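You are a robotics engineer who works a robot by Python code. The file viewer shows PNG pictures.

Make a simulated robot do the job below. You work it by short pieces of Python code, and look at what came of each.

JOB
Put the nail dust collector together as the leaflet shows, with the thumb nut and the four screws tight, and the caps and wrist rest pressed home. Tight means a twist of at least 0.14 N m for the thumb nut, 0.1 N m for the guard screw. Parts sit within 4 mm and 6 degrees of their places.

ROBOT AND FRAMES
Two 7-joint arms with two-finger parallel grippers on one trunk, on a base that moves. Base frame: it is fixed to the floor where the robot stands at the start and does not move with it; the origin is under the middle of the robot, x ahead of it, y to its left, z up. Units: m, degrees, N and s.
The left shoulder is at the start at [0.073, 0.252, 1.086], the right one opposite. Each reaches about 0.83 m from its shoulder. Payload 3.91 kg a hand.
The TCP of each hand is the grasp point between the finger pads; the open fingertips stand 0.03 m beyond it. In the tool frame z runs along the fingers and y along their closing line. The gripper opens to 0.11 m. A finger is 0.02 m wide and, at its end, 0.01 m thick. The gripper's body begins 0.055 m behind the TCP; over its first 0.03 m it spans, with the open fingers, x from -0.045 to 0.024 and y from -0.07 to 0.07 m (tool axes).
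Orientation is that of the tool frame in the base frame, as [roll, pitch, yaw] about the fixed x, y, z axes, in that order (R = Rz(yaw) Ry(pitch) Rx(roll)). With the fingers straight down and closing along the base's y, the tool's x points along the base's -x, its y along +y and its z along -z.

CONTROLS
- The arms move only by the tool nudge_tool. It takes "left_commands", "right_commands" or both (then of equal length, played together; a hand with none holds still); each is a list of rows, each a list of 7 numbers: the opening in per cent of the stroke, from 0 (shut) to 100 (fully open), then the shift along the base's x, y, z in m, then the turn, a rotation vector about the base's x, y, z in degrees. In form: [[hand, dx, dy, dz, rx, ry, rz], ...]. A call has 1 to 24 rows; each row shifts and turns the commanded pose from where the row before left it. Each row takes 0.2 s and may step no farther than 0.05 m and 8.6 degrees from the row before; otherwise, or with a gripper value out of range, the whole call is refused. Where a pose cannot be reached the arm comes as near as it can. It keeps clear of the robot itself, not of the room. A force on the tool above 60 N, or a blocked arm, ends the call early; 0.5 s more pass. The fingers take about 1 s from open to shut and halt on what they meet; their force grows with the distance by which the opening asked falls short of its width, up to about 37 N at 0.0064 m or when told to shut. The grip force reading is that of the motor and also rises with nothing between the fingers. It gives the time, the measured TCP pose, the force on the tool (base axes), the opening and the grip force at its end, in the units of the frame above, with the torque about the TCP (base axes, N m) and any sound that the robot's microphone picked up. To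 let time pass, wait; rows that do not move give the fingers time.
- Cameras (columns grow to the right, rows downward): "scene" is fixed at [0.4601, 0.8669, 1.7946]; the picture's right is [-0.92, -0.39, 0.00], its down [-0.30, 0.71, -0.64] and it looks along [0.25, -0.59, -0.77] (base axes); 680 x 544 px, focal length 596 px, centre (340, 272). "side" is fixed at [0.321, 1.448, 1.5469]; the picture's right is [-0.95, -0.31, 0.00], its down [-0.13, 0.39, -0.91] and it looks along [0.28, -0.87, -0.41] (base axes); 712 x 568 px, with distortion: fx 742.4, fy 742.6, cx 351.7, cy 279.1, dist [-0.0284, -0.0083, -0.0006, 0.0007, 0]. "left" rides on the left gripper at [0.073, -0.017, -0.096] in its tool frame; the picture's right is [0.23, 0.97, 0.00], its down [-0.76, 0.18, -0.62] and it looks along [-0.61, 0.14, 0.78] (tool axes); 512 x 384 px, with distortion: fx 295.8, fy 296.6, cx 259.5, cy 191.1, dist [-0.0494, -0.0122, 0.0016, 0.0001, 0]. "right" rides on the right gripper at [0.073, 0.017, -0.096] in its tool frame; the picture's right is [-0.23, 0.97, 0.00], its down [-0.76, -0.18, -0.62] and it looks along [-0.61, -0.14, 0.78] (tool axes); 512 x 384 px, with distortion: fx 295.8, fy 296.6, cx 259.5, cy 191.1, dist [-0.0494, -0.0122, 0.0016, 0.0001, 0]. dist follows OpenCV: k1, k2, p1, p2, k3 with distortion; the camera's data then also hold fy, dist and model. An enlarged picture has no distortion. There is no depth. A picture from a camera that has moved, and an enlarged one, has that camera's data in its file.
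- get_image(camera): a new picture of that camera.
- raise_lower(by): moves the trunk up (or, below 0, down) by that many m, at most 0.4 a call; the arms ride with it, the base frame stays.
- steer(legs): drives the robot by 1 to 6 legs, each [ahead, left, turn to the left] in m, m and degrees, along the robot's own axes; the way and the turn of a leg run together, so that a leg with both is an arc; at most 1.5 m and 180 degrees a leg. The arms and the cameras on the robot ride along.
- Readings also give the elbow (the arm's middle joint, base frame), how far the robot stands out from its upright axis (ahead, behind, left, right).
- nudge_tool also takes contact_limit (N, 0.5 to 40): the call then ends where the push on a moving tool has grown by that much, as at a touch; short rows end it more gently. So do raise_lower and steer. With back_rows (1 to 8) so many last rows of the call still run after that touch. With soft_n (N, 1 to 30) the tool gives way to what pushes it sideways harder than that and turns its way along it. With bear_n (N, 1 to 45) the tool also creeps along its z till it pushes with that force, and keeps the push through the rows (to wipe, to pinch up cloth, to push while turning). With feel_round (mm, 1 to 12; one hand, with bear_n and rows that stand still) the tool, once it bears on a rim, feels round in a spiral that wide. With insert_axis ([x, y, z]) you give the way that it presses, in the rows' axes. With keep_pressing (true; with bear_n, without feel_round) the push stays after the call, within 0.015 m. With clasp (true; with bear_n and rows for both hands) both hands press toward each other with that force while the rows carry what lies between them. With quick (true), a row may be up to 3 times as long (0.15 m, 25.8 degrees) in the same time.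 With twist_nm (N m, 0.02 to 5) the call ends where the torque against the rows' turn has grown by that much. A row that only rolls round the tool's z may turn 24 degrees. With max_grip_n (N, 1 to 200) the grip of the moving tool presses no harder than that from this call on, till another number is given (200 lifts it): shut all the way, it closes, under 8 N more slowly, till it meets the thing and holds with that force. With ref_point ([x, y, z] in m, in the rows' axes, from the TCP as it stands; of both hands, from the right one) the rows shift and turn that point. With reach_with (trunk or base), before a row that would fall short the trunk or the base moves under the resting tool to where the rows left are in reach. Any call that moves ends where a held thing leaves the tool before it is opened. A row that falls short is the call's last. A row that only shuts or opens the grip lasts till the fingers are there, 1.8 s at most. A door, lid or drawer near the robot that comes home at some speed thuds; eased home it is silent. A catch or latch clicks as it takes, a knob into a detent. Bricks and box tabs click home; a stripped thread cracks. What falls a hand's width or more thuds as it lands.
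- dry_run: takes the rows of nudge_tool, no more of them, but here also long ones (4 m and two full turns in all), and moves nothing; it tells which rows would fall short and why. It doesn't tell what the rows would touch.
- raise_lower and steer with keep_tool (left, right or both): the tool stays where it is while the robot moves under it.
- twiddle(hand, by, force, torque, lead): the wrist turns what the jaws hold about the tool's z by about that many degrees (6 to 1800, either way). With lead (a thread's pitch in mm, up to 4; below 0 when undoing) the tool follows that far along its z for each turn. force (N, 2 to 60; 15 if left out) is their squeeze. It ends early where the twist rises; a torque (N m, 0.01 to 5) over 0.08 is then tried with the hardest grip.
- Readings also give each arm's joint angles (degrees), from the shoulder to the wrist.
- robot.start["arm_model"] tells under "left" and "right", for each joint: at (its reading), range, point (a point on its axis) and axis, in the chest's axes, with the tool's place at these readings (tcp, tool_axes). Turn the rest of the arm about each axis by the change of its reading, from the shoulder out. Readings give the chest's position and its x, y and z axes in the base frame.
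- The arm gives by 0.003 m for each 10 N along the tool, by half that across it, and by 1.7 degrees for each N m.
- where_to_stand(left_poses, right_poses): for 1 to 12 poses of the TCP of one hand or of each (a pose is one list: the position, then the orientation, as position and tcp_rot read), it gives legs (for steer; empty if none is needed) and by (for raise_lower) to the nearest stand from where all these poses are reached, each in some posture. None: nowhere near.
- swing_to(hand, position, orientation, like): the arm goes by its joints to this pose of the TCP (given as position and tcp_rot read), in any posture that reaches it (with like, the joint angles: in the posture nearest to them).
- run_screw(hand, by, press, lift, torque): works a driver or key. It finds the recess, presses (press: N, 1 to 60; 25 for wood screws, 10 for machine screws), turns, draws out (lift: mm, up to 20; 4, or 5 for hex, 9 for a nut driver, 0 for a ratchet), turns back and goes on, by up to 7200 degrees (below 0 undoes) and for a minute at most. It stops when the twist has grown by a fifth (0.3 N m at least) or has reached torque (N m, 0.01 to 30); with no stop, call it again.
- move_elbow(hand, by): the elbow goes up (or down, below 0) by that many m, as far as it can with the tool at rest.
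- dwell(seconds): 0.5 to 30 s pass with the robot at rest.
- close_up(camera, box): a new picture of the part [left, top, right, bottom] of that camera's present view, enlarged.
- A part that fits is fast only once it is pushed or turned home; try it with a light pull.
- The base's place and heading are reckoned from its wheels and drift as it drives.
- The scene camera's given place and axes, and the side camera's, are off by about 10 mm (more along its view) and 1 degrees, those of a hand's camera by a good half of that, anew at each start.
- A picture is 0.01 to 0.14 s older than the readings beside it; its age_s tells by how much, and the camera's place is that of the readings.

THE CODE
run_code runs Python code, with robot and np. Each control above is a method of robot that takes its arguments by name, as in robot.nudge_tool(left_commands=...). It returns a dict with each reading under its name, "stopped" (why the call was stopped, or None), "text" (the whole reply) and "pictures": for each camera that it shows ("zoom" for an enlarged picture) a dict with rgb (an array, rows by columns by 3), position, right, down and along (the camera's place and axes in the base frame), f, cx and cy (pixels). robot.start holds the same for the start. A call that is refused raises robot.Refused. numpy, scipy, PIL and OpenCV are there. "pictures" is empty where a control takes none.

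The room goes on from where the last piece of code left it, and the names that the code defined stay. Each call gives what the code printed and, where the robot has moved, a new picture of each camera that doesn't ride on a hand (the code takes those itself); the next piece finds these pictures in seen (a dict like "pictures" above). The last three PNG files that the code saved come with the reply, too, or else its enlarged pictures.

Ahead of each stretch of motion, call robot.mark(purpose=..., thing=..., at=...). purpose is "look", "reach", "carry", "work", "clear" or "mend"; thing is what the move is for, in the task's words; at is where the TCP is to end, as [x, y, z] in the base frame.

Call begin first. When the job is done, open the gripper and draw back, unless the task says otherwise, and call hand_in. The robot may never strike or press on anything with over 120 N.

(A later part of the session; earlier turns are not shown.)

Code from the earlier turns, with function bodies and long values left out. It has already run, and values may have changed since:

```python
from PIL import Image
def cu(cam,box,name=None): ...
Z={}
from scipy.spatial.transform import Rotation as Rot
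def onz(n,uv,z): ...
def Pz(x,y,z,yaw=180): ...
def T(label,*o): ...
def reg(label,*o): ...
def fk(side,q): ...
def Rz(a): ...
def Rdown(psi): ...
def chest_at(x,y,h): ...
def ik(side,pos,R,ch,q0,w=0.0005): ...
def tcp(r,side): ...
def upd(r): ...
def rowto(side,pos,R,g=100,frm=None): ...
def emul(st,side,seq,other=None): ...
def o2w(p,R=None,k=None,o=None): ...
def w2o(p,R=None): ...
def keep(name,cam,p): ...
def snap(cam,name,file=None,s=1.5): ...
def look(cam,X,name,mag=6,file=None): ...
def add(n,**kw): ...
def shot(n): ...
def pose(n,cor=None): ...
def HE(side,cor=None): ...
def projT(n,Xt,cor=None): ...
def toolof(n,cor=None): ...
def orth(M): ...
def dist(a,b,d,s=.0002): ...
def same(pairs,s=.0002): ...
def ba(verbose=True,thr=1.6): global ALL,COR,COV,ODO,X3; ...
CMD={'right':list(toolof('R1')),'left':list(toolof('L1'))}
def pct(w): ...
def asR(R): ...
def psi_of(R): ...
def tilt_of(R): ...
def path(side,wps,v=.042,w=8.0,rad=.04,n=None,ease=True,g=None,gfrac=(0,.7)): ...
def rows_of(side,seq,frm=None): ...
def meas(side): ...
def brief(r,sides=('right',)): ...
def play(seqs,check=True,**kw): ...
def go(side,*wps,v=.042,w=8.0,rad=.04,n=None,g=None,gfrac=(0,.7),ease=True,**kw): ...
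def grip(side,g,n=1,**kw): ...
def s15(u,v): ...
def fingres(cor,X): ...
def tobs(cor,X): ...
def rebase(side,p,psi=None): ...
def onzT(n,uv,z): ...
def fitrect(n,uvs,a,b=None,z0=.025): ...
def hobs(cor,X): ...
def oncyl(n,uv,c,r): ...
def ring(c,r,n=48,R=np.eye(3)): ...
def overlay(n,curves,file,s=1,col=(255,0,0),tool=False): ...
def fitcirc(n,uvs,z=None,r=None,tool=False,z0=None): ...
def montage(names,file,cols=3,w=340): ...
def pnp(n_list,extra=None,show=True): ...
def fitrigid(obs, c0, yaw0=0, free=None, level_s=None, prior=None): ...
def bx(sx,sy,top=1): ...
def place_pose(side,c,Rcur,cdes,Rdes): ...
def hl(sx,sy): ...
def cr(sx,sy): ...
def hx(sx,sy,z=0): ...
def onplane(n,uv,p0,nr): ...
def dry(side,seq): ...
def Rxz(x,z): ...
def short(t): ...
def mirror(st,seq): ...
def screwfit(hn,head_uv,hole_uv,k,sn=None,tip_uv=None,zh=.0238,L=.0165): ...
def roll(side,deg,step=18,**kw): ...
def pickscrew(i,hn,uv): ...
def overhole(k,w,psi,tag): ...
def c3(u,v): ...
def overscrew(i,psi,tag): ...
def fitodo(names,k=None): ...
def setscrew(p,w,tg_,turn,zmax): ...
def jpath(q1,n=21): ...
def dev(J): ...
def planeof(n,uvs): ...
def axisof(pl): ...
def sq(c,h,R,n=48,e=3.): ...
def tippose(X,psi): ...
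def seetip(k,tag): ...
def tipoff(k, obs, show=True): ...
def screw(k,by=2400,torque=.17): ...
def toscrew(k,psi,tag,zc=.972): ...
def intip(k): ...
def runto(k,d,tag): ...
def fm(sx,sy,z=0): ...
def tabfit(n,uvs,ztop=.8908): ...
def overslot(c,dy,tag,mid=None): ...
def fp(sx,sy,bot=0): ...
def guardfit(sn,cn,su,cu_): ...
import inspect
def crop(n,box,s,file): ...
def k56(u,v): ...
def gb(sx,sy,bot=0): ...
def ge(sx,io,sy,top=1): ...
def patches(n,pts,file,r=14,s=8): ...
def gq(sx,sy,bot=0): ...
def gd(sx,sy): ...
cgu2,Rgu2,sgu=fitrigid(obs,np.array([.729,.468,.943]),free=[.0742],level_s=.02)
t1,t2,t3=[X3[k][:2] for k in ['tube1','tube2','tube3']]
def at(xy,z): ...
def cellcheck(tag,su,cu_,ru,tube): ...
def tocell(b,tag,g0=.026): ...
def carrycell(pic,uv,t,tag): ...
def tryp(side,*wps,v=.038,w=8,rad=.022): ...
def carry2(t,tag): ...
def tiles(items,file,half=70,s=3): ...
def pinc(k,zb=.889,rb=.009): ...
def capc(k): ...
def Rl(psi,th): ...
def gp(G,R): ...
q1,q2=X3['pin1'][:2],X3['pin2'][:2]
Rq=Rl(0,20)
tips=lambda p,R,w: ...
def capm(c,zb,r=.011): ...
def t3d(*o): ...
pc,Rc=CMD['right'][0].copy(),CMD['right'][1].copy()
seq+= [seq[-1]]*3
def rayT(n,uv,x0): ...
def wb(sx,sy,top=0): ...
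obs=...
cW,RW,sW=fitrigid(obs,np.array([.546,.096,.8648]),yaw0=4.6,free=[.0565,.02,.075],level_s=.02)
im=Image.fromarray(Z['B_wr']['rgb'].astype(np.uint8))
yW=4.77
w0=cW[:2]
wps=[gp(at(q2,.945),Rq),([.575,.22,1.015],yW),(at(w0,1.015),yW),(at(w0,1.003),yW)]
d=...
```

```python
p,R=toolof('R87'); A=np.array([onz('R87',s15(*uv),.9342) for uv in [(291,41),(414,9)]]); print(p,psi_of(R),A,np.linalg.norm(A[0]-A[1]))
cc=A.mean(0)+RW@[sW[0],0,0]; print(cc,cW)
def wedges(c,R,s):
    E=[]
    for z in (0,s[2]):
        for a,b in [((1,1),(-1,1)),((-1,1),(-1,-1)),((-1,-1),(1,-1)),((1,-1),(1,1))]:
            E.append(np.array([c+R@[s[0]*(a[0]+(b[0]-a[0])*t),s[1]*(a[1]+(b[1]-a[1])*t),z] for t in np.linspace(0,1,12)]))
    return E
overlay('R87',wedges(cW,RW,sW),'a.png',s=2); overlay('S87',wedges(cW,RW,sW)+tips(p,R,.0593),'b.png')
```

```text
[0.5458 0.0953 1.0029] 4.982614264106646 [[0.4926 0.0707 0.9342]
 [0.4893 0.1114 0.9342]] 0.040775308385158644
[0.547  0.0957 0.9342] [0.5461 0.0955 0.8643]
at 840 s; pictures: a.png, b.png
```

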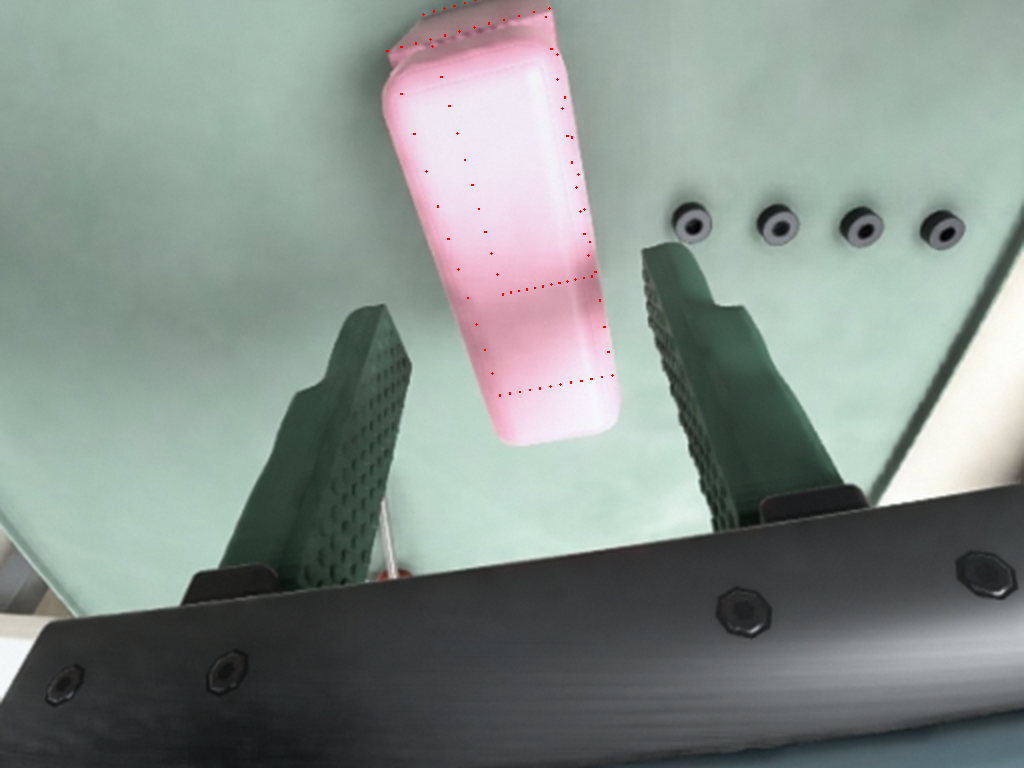

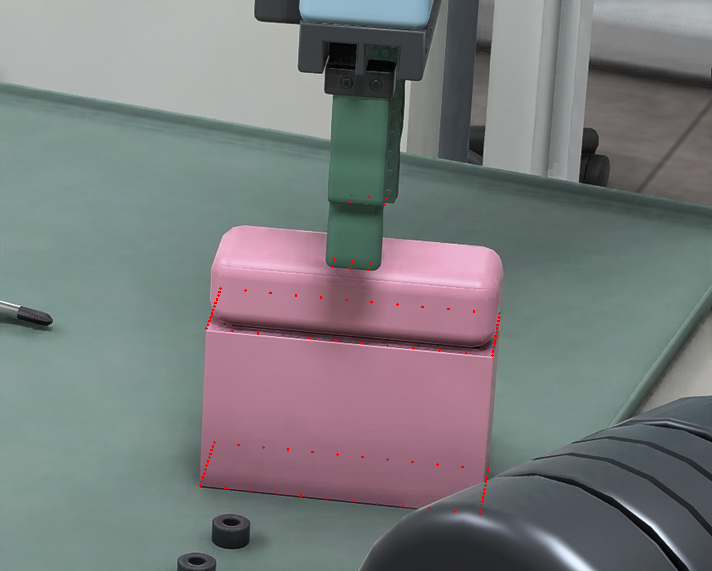

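```python
rebase('right',p)
wc=np.array([.5468,.0956])
go('right',(at(wc,.98),),(at(wc,.945),),v=.02,g=pct(.052))
r=grip('right',0,max_grip_n=200)
snap('right','R88')
robot.mark(purpose='carry',thing='wrist rest',at=w2o(at(t2,.955)).tolist())
r=go('right',(at(wc,.98),),([.60,.25,1.02],-40),([.606,.39,1.035],-88),(at(t2,1.035),-90.2),(at(t2,1.027),),rad=.02,v=.034,w=7)
snap('right','R89','a.png');look('side',at(t2,.945),'S89',mag=5,file='b.png');look('scene',at(t2,.945),'C89',mag=5,file='c.png')
```

```text
right t 841.7 p [0.5453 0.0957 0.9456] d [-1.5  0.1  0.6] psi 5.0 tilt [ 0. -0.] w 0.0515 gf 0.1 F [-1.0, 0.9, 0.3] T [-0.03, 0.0, 0.01] q [124, 100, -81, 137, -81, 99, -133]
  >> right joints allow a turn about the tool's z of: [300.0, -40.0]
right t 842.5 p [0.5452 0.0957 0.9457] d [-1.6  0.1  0.7] psi 5.0 tilt [ 0. -0.] w 0.0408 gf 36.8 F [-0.1, -0.4, -0.2] T [-0.04, 0.02, 0.0] q [124, 99, -81, 137, -81, 99, -133]
  >> left_mean force: [0.08, 0.32, 0.24] | right_mean force: [-0.45, -0.25, -0.22] | right joints allow a turn about the tool's z of: [300.0, -40.0]
right t 846.8 p [0.6091 0.4901 1.0284] d [-1.9  0.6  1.4] psi -89.9 tilt [-0.   0.1] w 0.0408 gf 36.9 F [-1.2, 0.5, -1.2] T [0.01, 0.0, 0.03] q [136, 22, -86, 101, -74, 97, 4]
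  >> right joints allow a turn about the tool's z of: [180.0, -180.0]
at 847 s; pictures: scene, side, a.png, b.png, c.png
```

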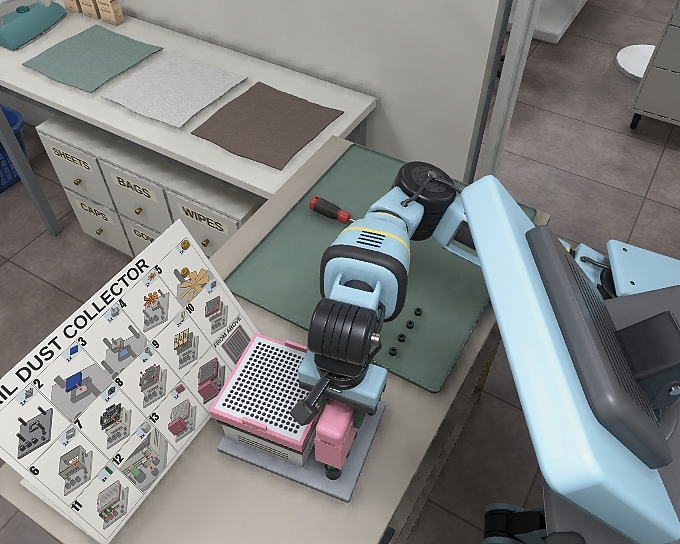

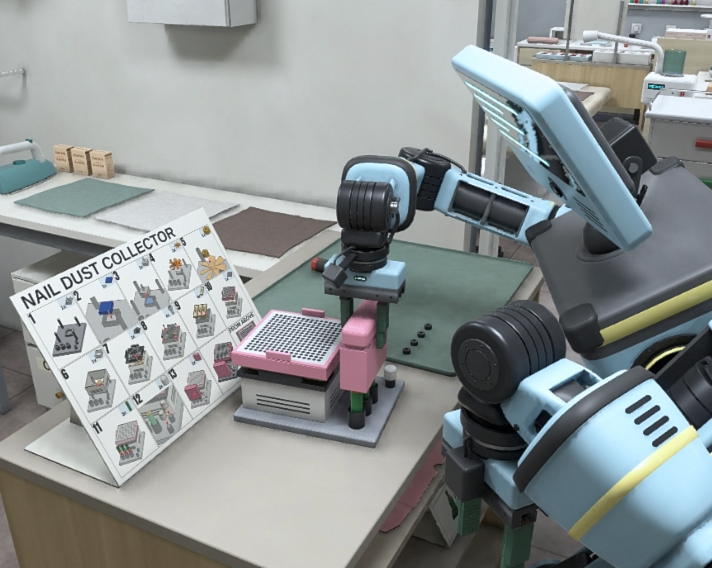

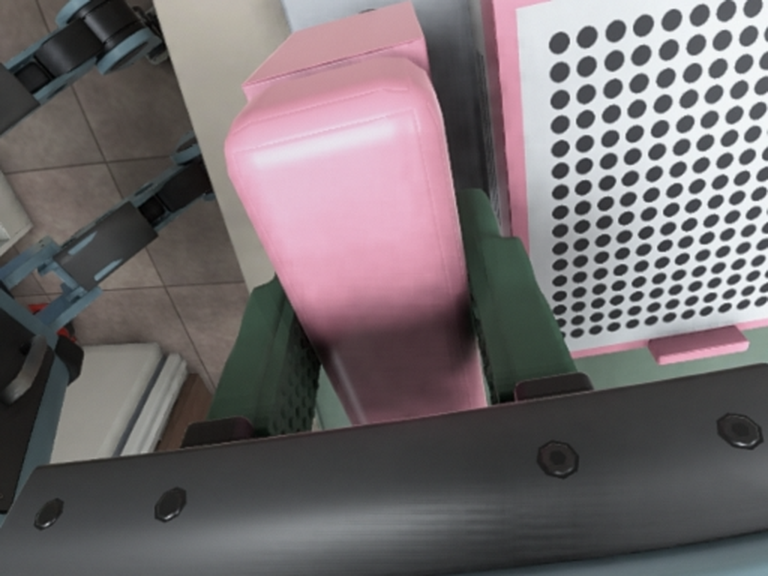

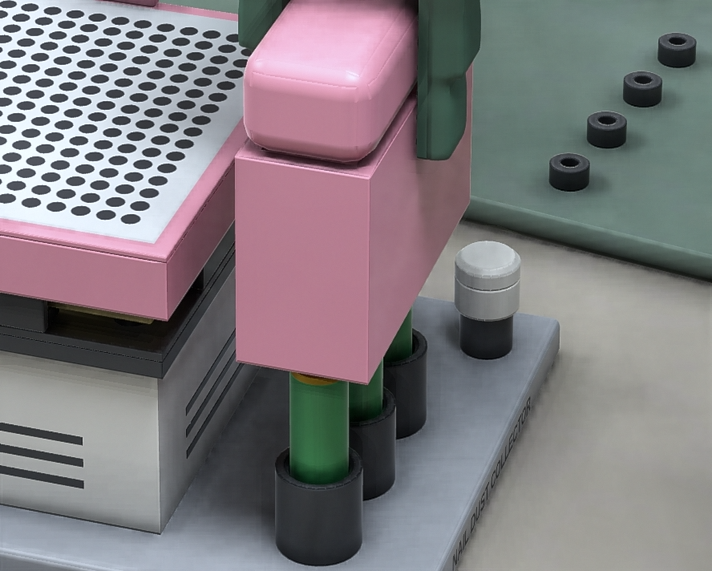

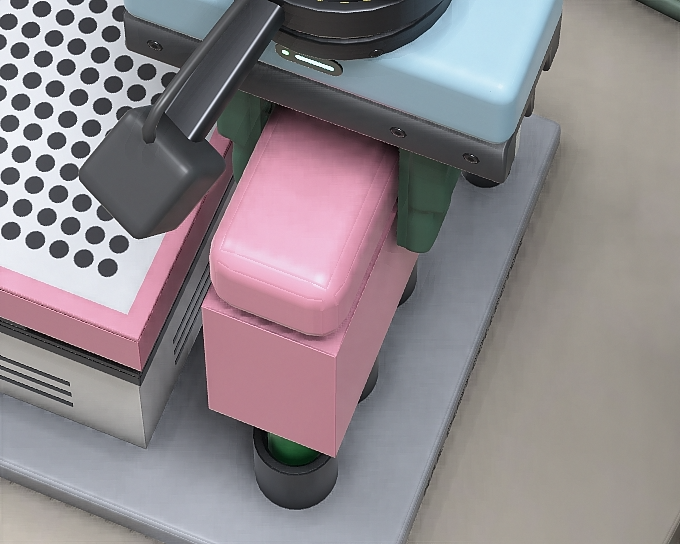

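```python
sp=[(235,156),(237,360),(371,175),(368,383),(470,203)]; cp=[(202,307),(210,408),(335,356),(335,457)]
patches('S89',sp,'b.png');patches('C89',cp,'c.png')
obs=[('S89',wb(1,-1,1),sp[0]),('S89',wb(1,-1),sp[1]),('S89',wb(1,1,1),sp[2]),('S89',wb(1,1),sp[3]),('S89',wb(-1,1),sp[4]),
('C89',wb(1,-1,1),cp[0]),('C89',wb(1,-1),cp[1]),('C89',wb(1,1,1),cp[2]),('C89',wb(1,1),cp[3])]
cw,Rw,sw=fitrigid(obs,np.array([.611,.4895,.947]),yaw0=90,free=sW,prior=.0002)
print(CMD['right'][0],toolof('R89')[0])
```

```text
c [0.6097 0.4899 0.9476] rot [0.4  0.01 0.01] yaw 90.01 sizes [0.0562 0.0204 0.0699] 
res [ 1.1 -1.   0.7  0.3 -0.9  1.   0.3  0.1 -0.4 -0.4 -0.2 -1.1 -0.3  0.5 -0.2  0.3 -0.1  0.1 -0.1  1.5 -0.2]
[0.611  0.4895 1.027 ] [0.6099 0.4896 1.0282]
at 847 s; pictures: b.png, c.png
```

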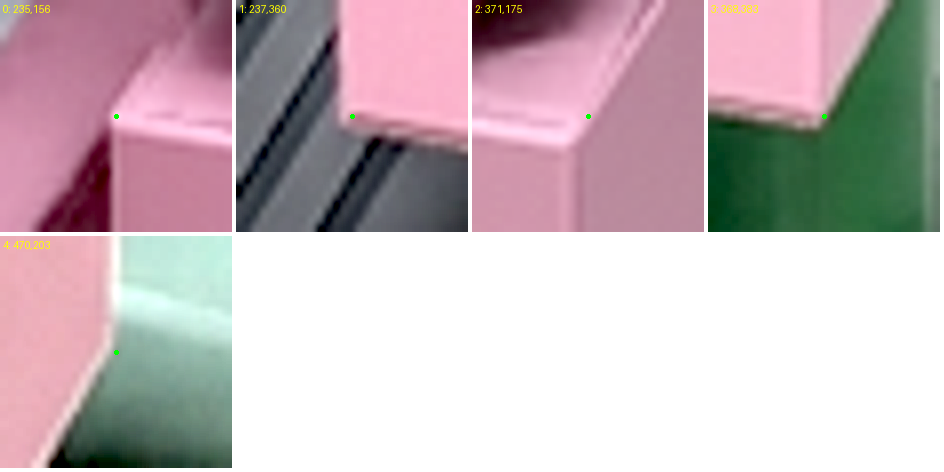

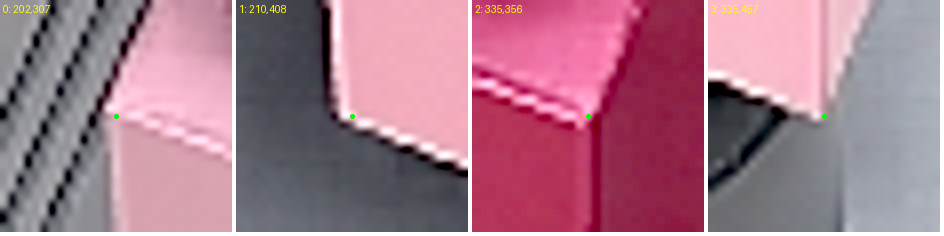

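```python
pd,Rd=place_pose('right',np.array([.6098,.4899,.9476]),Rot.from_rotvec(np.radians([.2,0,0])).as_matrix()@Rz(90.0),np.array([.6111,.4896,.9476]),Rz(90.15))
print(pd)
r=go('right',(pd+[0,0,-.005],Rd),(pd+[0,0,-.076],Rd),v=.005,contact_limit=4)
print((CMD['right'][0]-pd)*1e3)
look('side',at(t2,.925),'S90',mag=5,file='b.png');look('scene',at(t2,.925),'C90',mag=5,file='c.png');snap('right','R90','a.png')
```

```text
[0.6123 0.4895 1.027 ]
right t 850.7 p [0.6108 0.4908 0.9556] d [0. 0. 0.] psi -89.8 tilt [-0.1 -0. ] w 0.0408 gf 36.6 F [-1.4, 3.4, -2.8] T [-0.1, -0.08, -0.04] q [130, 22, -90, 104, -81, 91, 6]
  >> right joints allow a turn about the tool's z of: [170.0, -170.0] | heard: snap | stopped in row 17 (right hand): the force on the tool changed by as much as was asked; the commanded pose now lies on the row's line, as far along as the tool got
[ -1.4876   1.3309 -71.401 ]
at 851 s; pictures: scene, side, b.png, c.png, a.png
```

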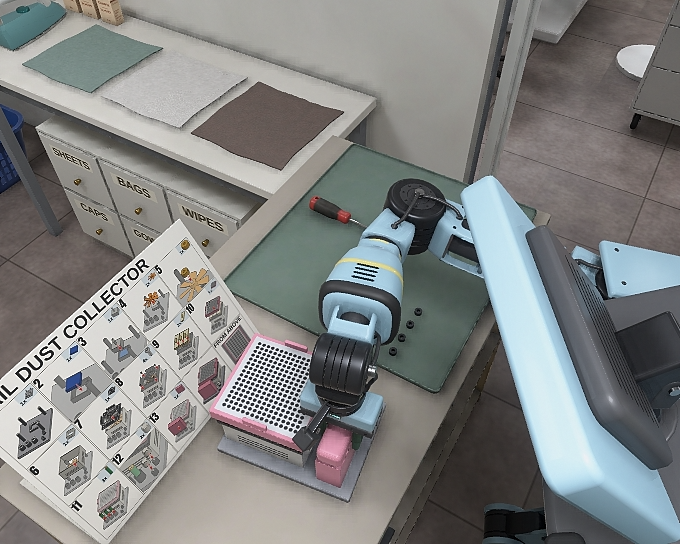

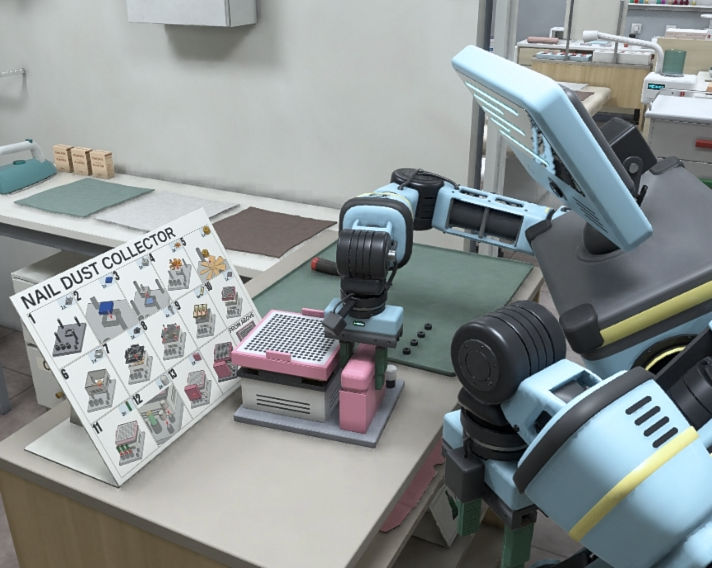

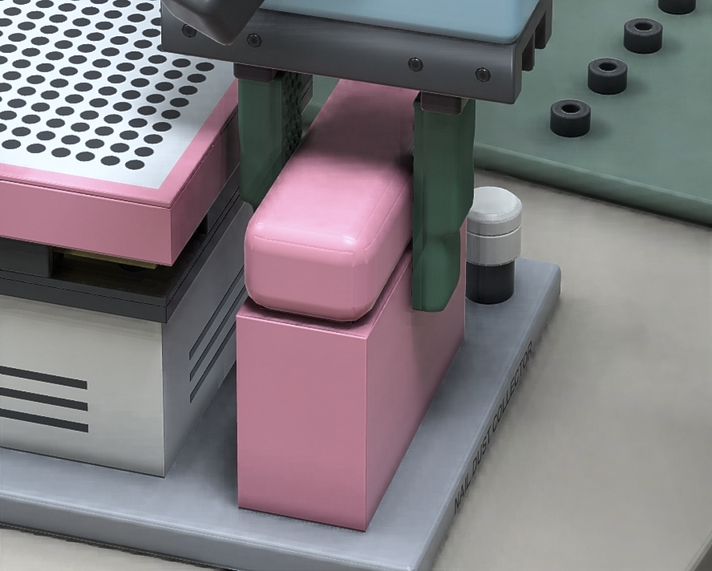

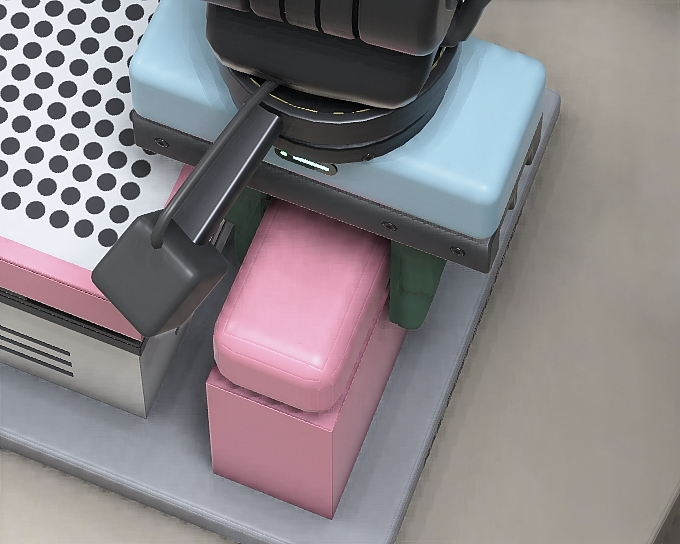

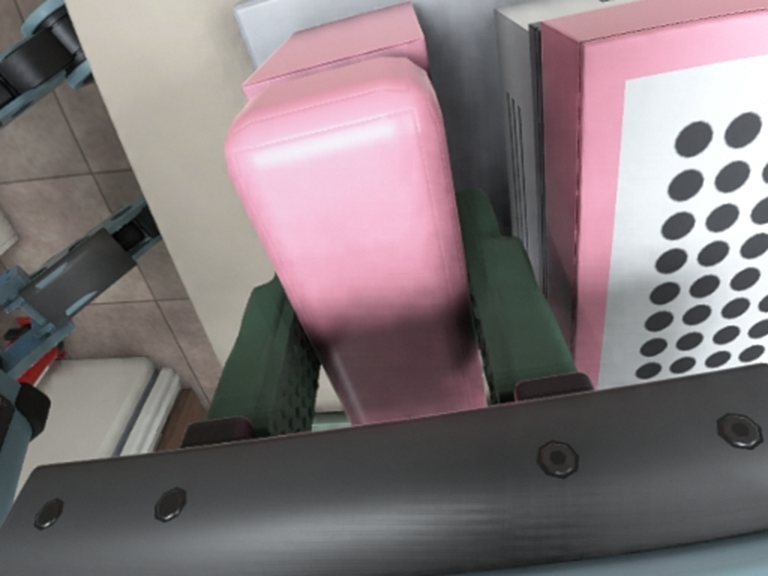

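```python
robot.mark(purpose='work',thing='wrist rest',at=w2o(CMD['right'][0]).tolist())
p1,Rc=CMD['right'][0].copy(),CMD['right'][1].copy()
seq=path('right',[(p1+[0,.0005,-.008],)],.002,8,.04,None,True,None,(0,.7)); seq+=[seq[-1]]*2
r=play({'right':seq},contact_limit=26)
print((meas('right')[0]-p1)*1e3); look('side',at(t2,.925),'S91',mag=5,file='b.png')
if not r['stopped']:
    seq=path('right',[(p1+[0,.0005,.0005],)],.003,8,.04,None,True,None,(0,.7)); seq+=[seq[-1]]*3
    r=play({'right':seq}); print((meas('right')[0]-p1)*1e3); look('side',at(t2,.925),'S92',mag=5,file='c.png')
```

```text
right t 852.4 p [0.6108 0.4908 0.9556] d [ 0.  -0.5  8. ] psi -89.8 tilt [-0.1 -0. ] w 0.0408 gf 37.1 F [-3.1, 0.3, 16.0] T [-0.16, 0.13, -0.01] q [129, 22, -90, 104, -81, 92, 5]
  >> left_mean force: [-0.13, 0.24, 0.37] | right_mean force: [-2.39, -0.64, 15.17] | right joints allow a turn about the tool's z of: [170.0, -170.0]
[0. 0. 0.]
right t 853.9 p [0.6108 0.4908 0.9556] d [ 0.  -0.5 -0.5] psi -89.8 tilt [-0.1 -0. ] w 0.0408 gf 36.6 F [-3.3, 2.0, -1.8] T [0.0, -0.04, -0.02] q [129, 22, -90, 104, -81, 92, 6]
  >> left_mean force: [0.25, 0.19, -0.23] | right_mean force: [-3.55, 1.45, -1.4] | right joints allow a turn about the tool's z of: [170.0, -170.0]
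[0. 0. 0.]
at 854 s; pictures: scene, side, b.png, c.png
```

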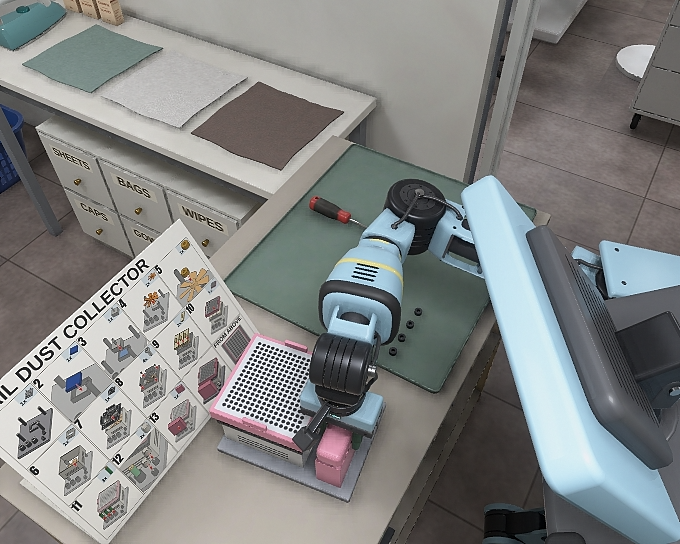

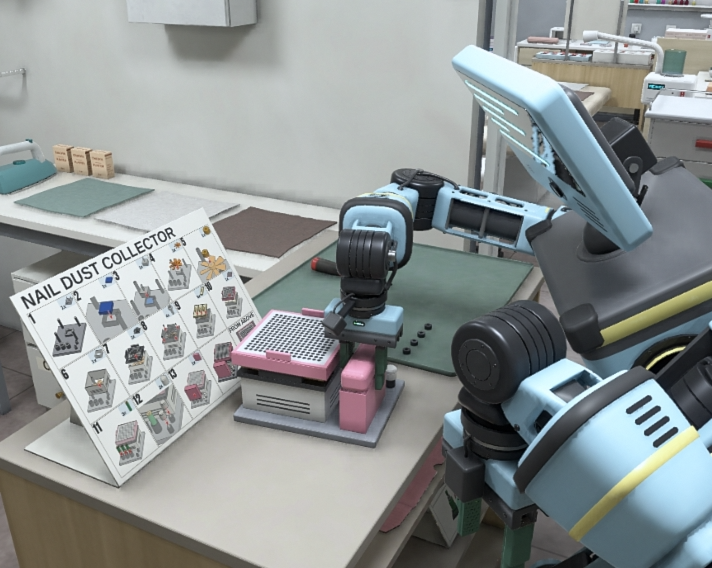

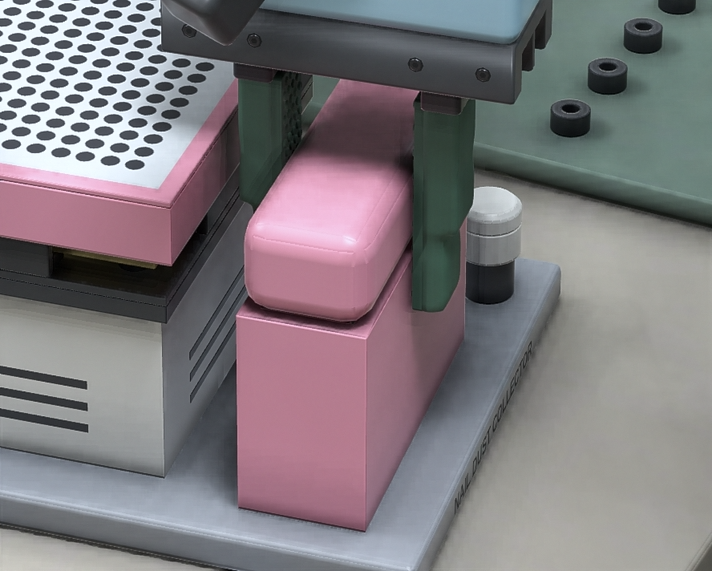

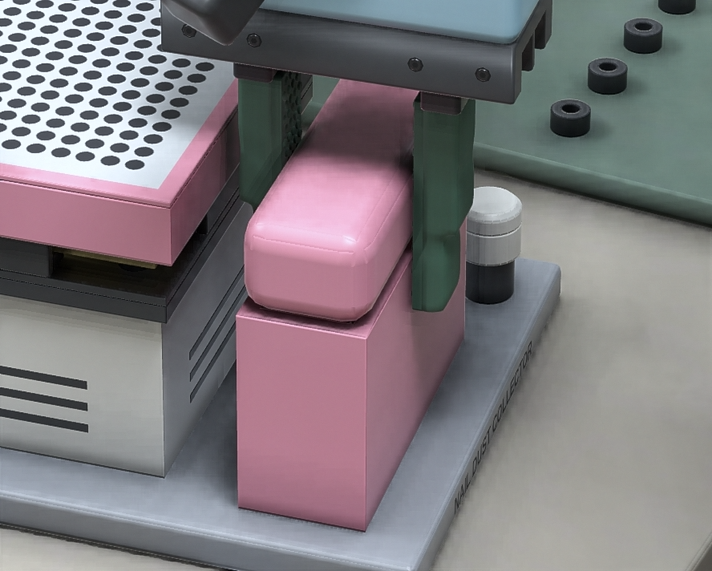

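```python
pc=CMD['right'][0].copy()
seq=[(pc+[-.0005,.0002,.0011],Rc,0)]*4
r=play({'right':seq}); print((meas('right')[0]-p1)*1e3); look('side',at(t2,.925),'S93',mag=5,file='c.png')
```

```text
right t 854.8 p [0.6108 0.4907 0.9556] d [ 0.5 -0.8 -1.6] psi -89.8 tilt [-0.1 -0. ] w 0.0408 gf 36.7 F [-1.5, 3.5, -4.1] T [0.0, -0.02, -0.01] q [129, 22, -90, 104, -81, 92, 6]
  >> left_mean force: [-0.39, 0.15, 0.13] | right_mean force: [-1.38, 3.0, -3.89] | right joints allow a turn about the tool's z of: [170.0, -170.0]
[ 0.0008 -0.1     0.    ]
at 855 s; pictures: scene, side, c.png
```

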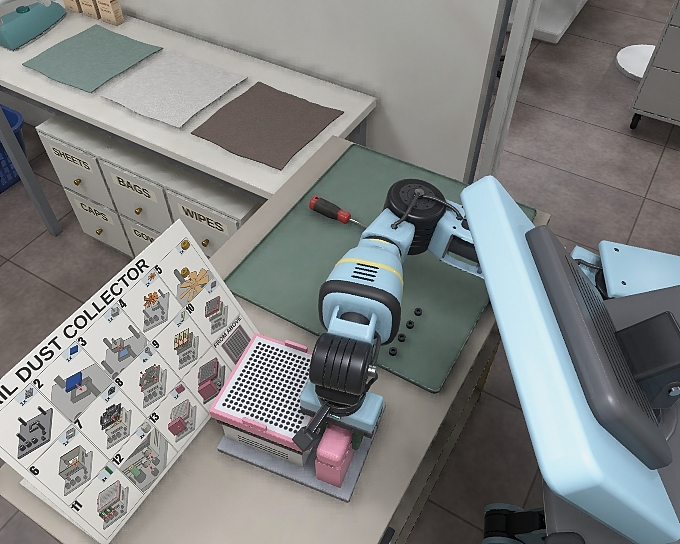

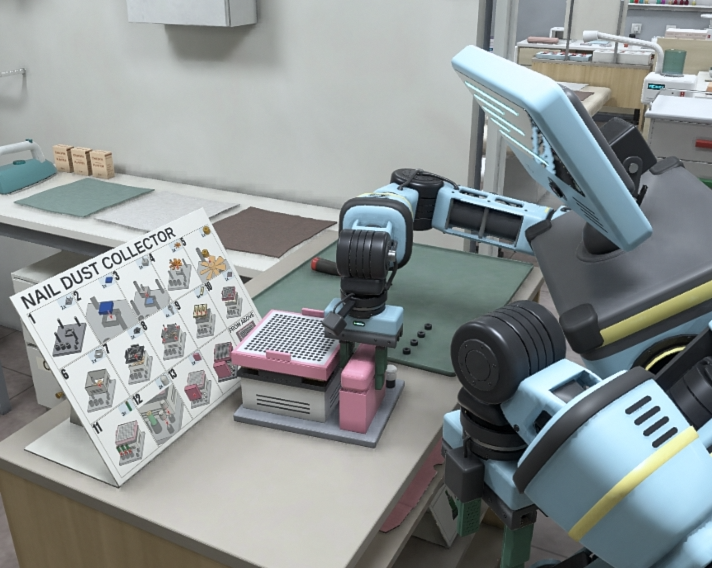

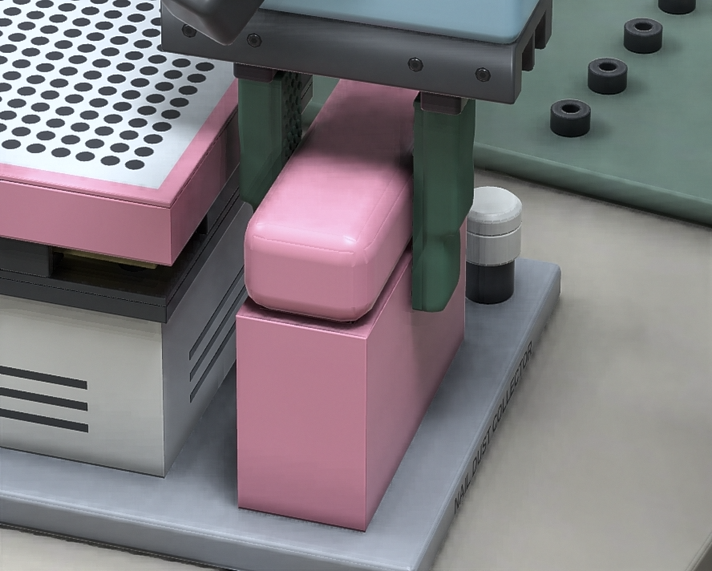

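```python
pc=CMD['right'][0].copy()
robot.mark(purpose='clear',thing='wrist rest',at=w2o([.62,.20,1.04]).tolist())
r=grip('right',pct(.0455))
r=go('right',(at(pc,1.04),),([.62,.20,1.04],),rad=.014,v=.028,g=pct(.08),gfrac=(.45,.9))
look('side',[.70,.47,.93],'S94',mag=4,file='a.png');look('scene',[.69,.47,.93],'C94',mag=3.3,file='b.png');look('side',at(q2+[.01,.03],.91),'S94b',mag=6,file='c.png')
```

```text
right t 855.8 p [0.6109 0.4908 0.9556] d [ 0.6 -0.7 -1.6] psi -89.8 tilt [-0.1 -0. ] w 0.0456 gf 0.1 F [0.8, 0.2, 0.4] T [0.02, -0.03, 0.02] q [129, 22, -90, 104, -81, 92, 6]
  >> left_mean force: [0.21, 0.22, -0.13] | right_mean force: [-0.11, 0.0, -0.22] | right joints allow a turn about the tool's z of: [170.0, -170.0]
right t 859.2 p [0.6205 0.1997 1.041 ] d [ 0.5 -0.3  1. ] psi -89.8 tilt [-0.   0.1] w 0.0801 gf 0.0 F [-0.5, 0.4, -0.4] T [0.02, 0.01, -0.02] q [136, 70, -80, 121, -72, 108, -23]
  >> right joints allow a turn about the tool's z of: [190.0, -150.0]
at 859 s; pictures: scene, side, a.png, b.png, c.png
```

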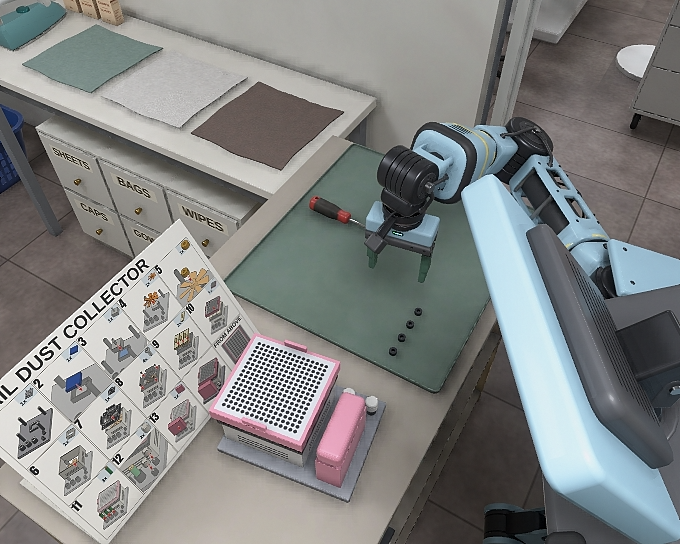

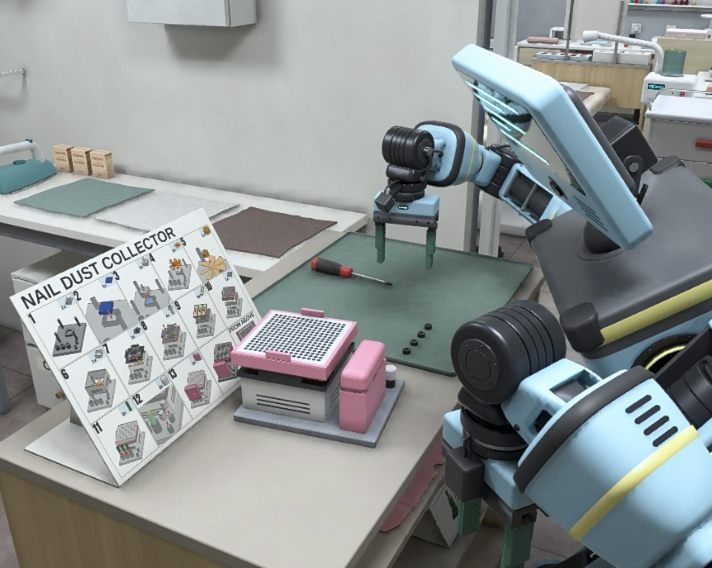

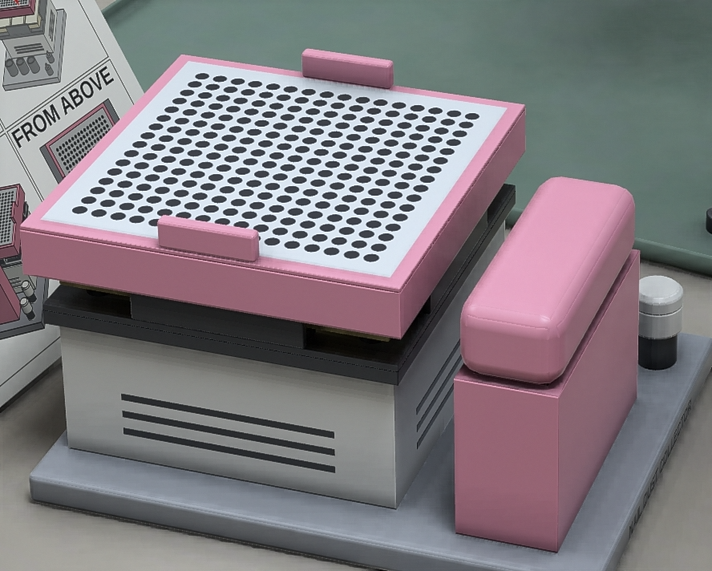

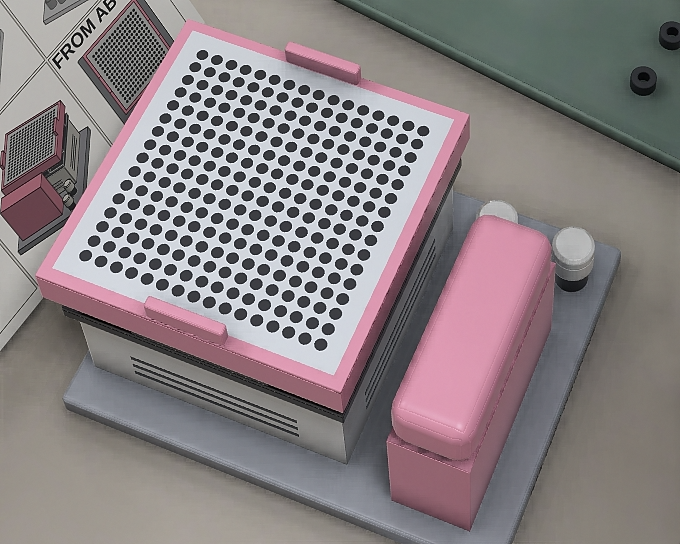

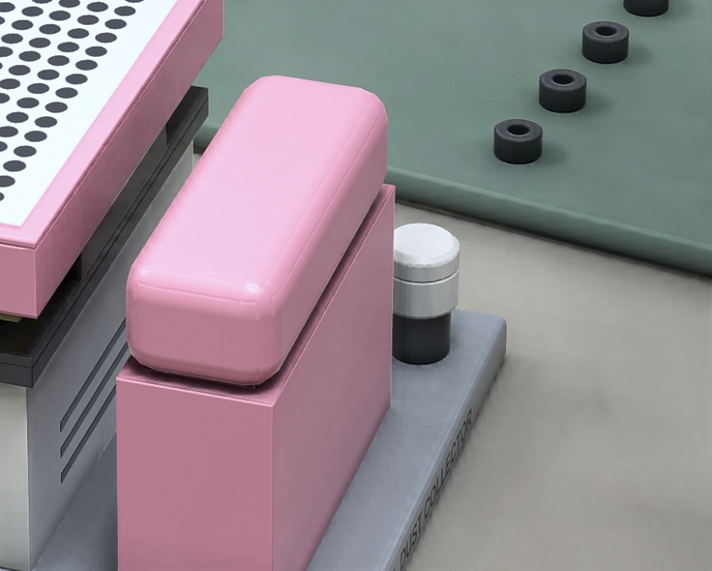

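```python
obs=[('S94',gq(1,1),(20,225)),('S94',gq(1,1,1),(23,274)),('S94',gq(-1,1),(400,289)),('S94',gq(-1,1,1),(402,339)),('S94',gq(-1,-1),(525,105)),('S94',gq(1,-1),(181,55)),
('C94',gq(1,1),(37,273)),('C94',gq(-1,1),(341,390)),('C94',gq(-1,1,1),(343,413)),('C94',gq(-1,-1),(470,114)),('C94',gq(1,-1),(187,21))]
_=fitrigid(obs,np.array([.729,.468,.98]),free=[.078,.022],prior=.0002)
obs=[('S94',wb(1,-1,1),(454,377)),('S94',wb(1,-1),(456,532)),('S94',wb(1,1,1),(559,395)),('S94',wb(1,1),(557,552)),('S94',wb(-1,1),(637,398)),('S94',wb(-1,1,1),(640,251)),
('C94',wb(1,-1,1),(386,439)),('C94',wb(1,-1),(391,499)),('C94',wb(1,1,1),(471,473)),('C94',wb(1,1),(470,530))]
_=fitrigid(obs,np.array([.611,.4895,.875]),yaw0=90,free=sw,prior=.0002)
print('guard',cgu2,'tube2',X3['tube2'])
```

```text
c [0.7308 0.4682 0.9795] rot [ 0.3  -0.13  0.22] yaw 0.22 sizes [0.0781 0.022 ] 
res [ 0.4 -0.1  1.1  0.2  0.4 -0.7 -0.9  0.   0.1  0.8  0.1  0.2 -1.6  1.6 -0.1  1.1  0.3 -1.2 -0.9  0.1  0.7 -2.5  0.3  0.1]
c [0.6111 0.4901 0.8747] rot [ 0.27 -0.12 -0.05] yaw 89.95 sizes [0.0562 0.0205 0.0699] 
res [ 0.4 -0.  -0.6 -0.1  0.1  0.6  0.6 -0.4 -0.1 -0.1  0.2 -0.1  0.7  0.5  0.2  0.1 -1.5 -1.2 -0.3  0.5 -0.1  0.9  0.1]
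guard [0.73   0.468  0.9425] tube2 [0.611  0.4895 0.9025]
at 859 s; pictures: none, as the robot has not moved
```

Request:
hand_in()

```text
Handed in.
```

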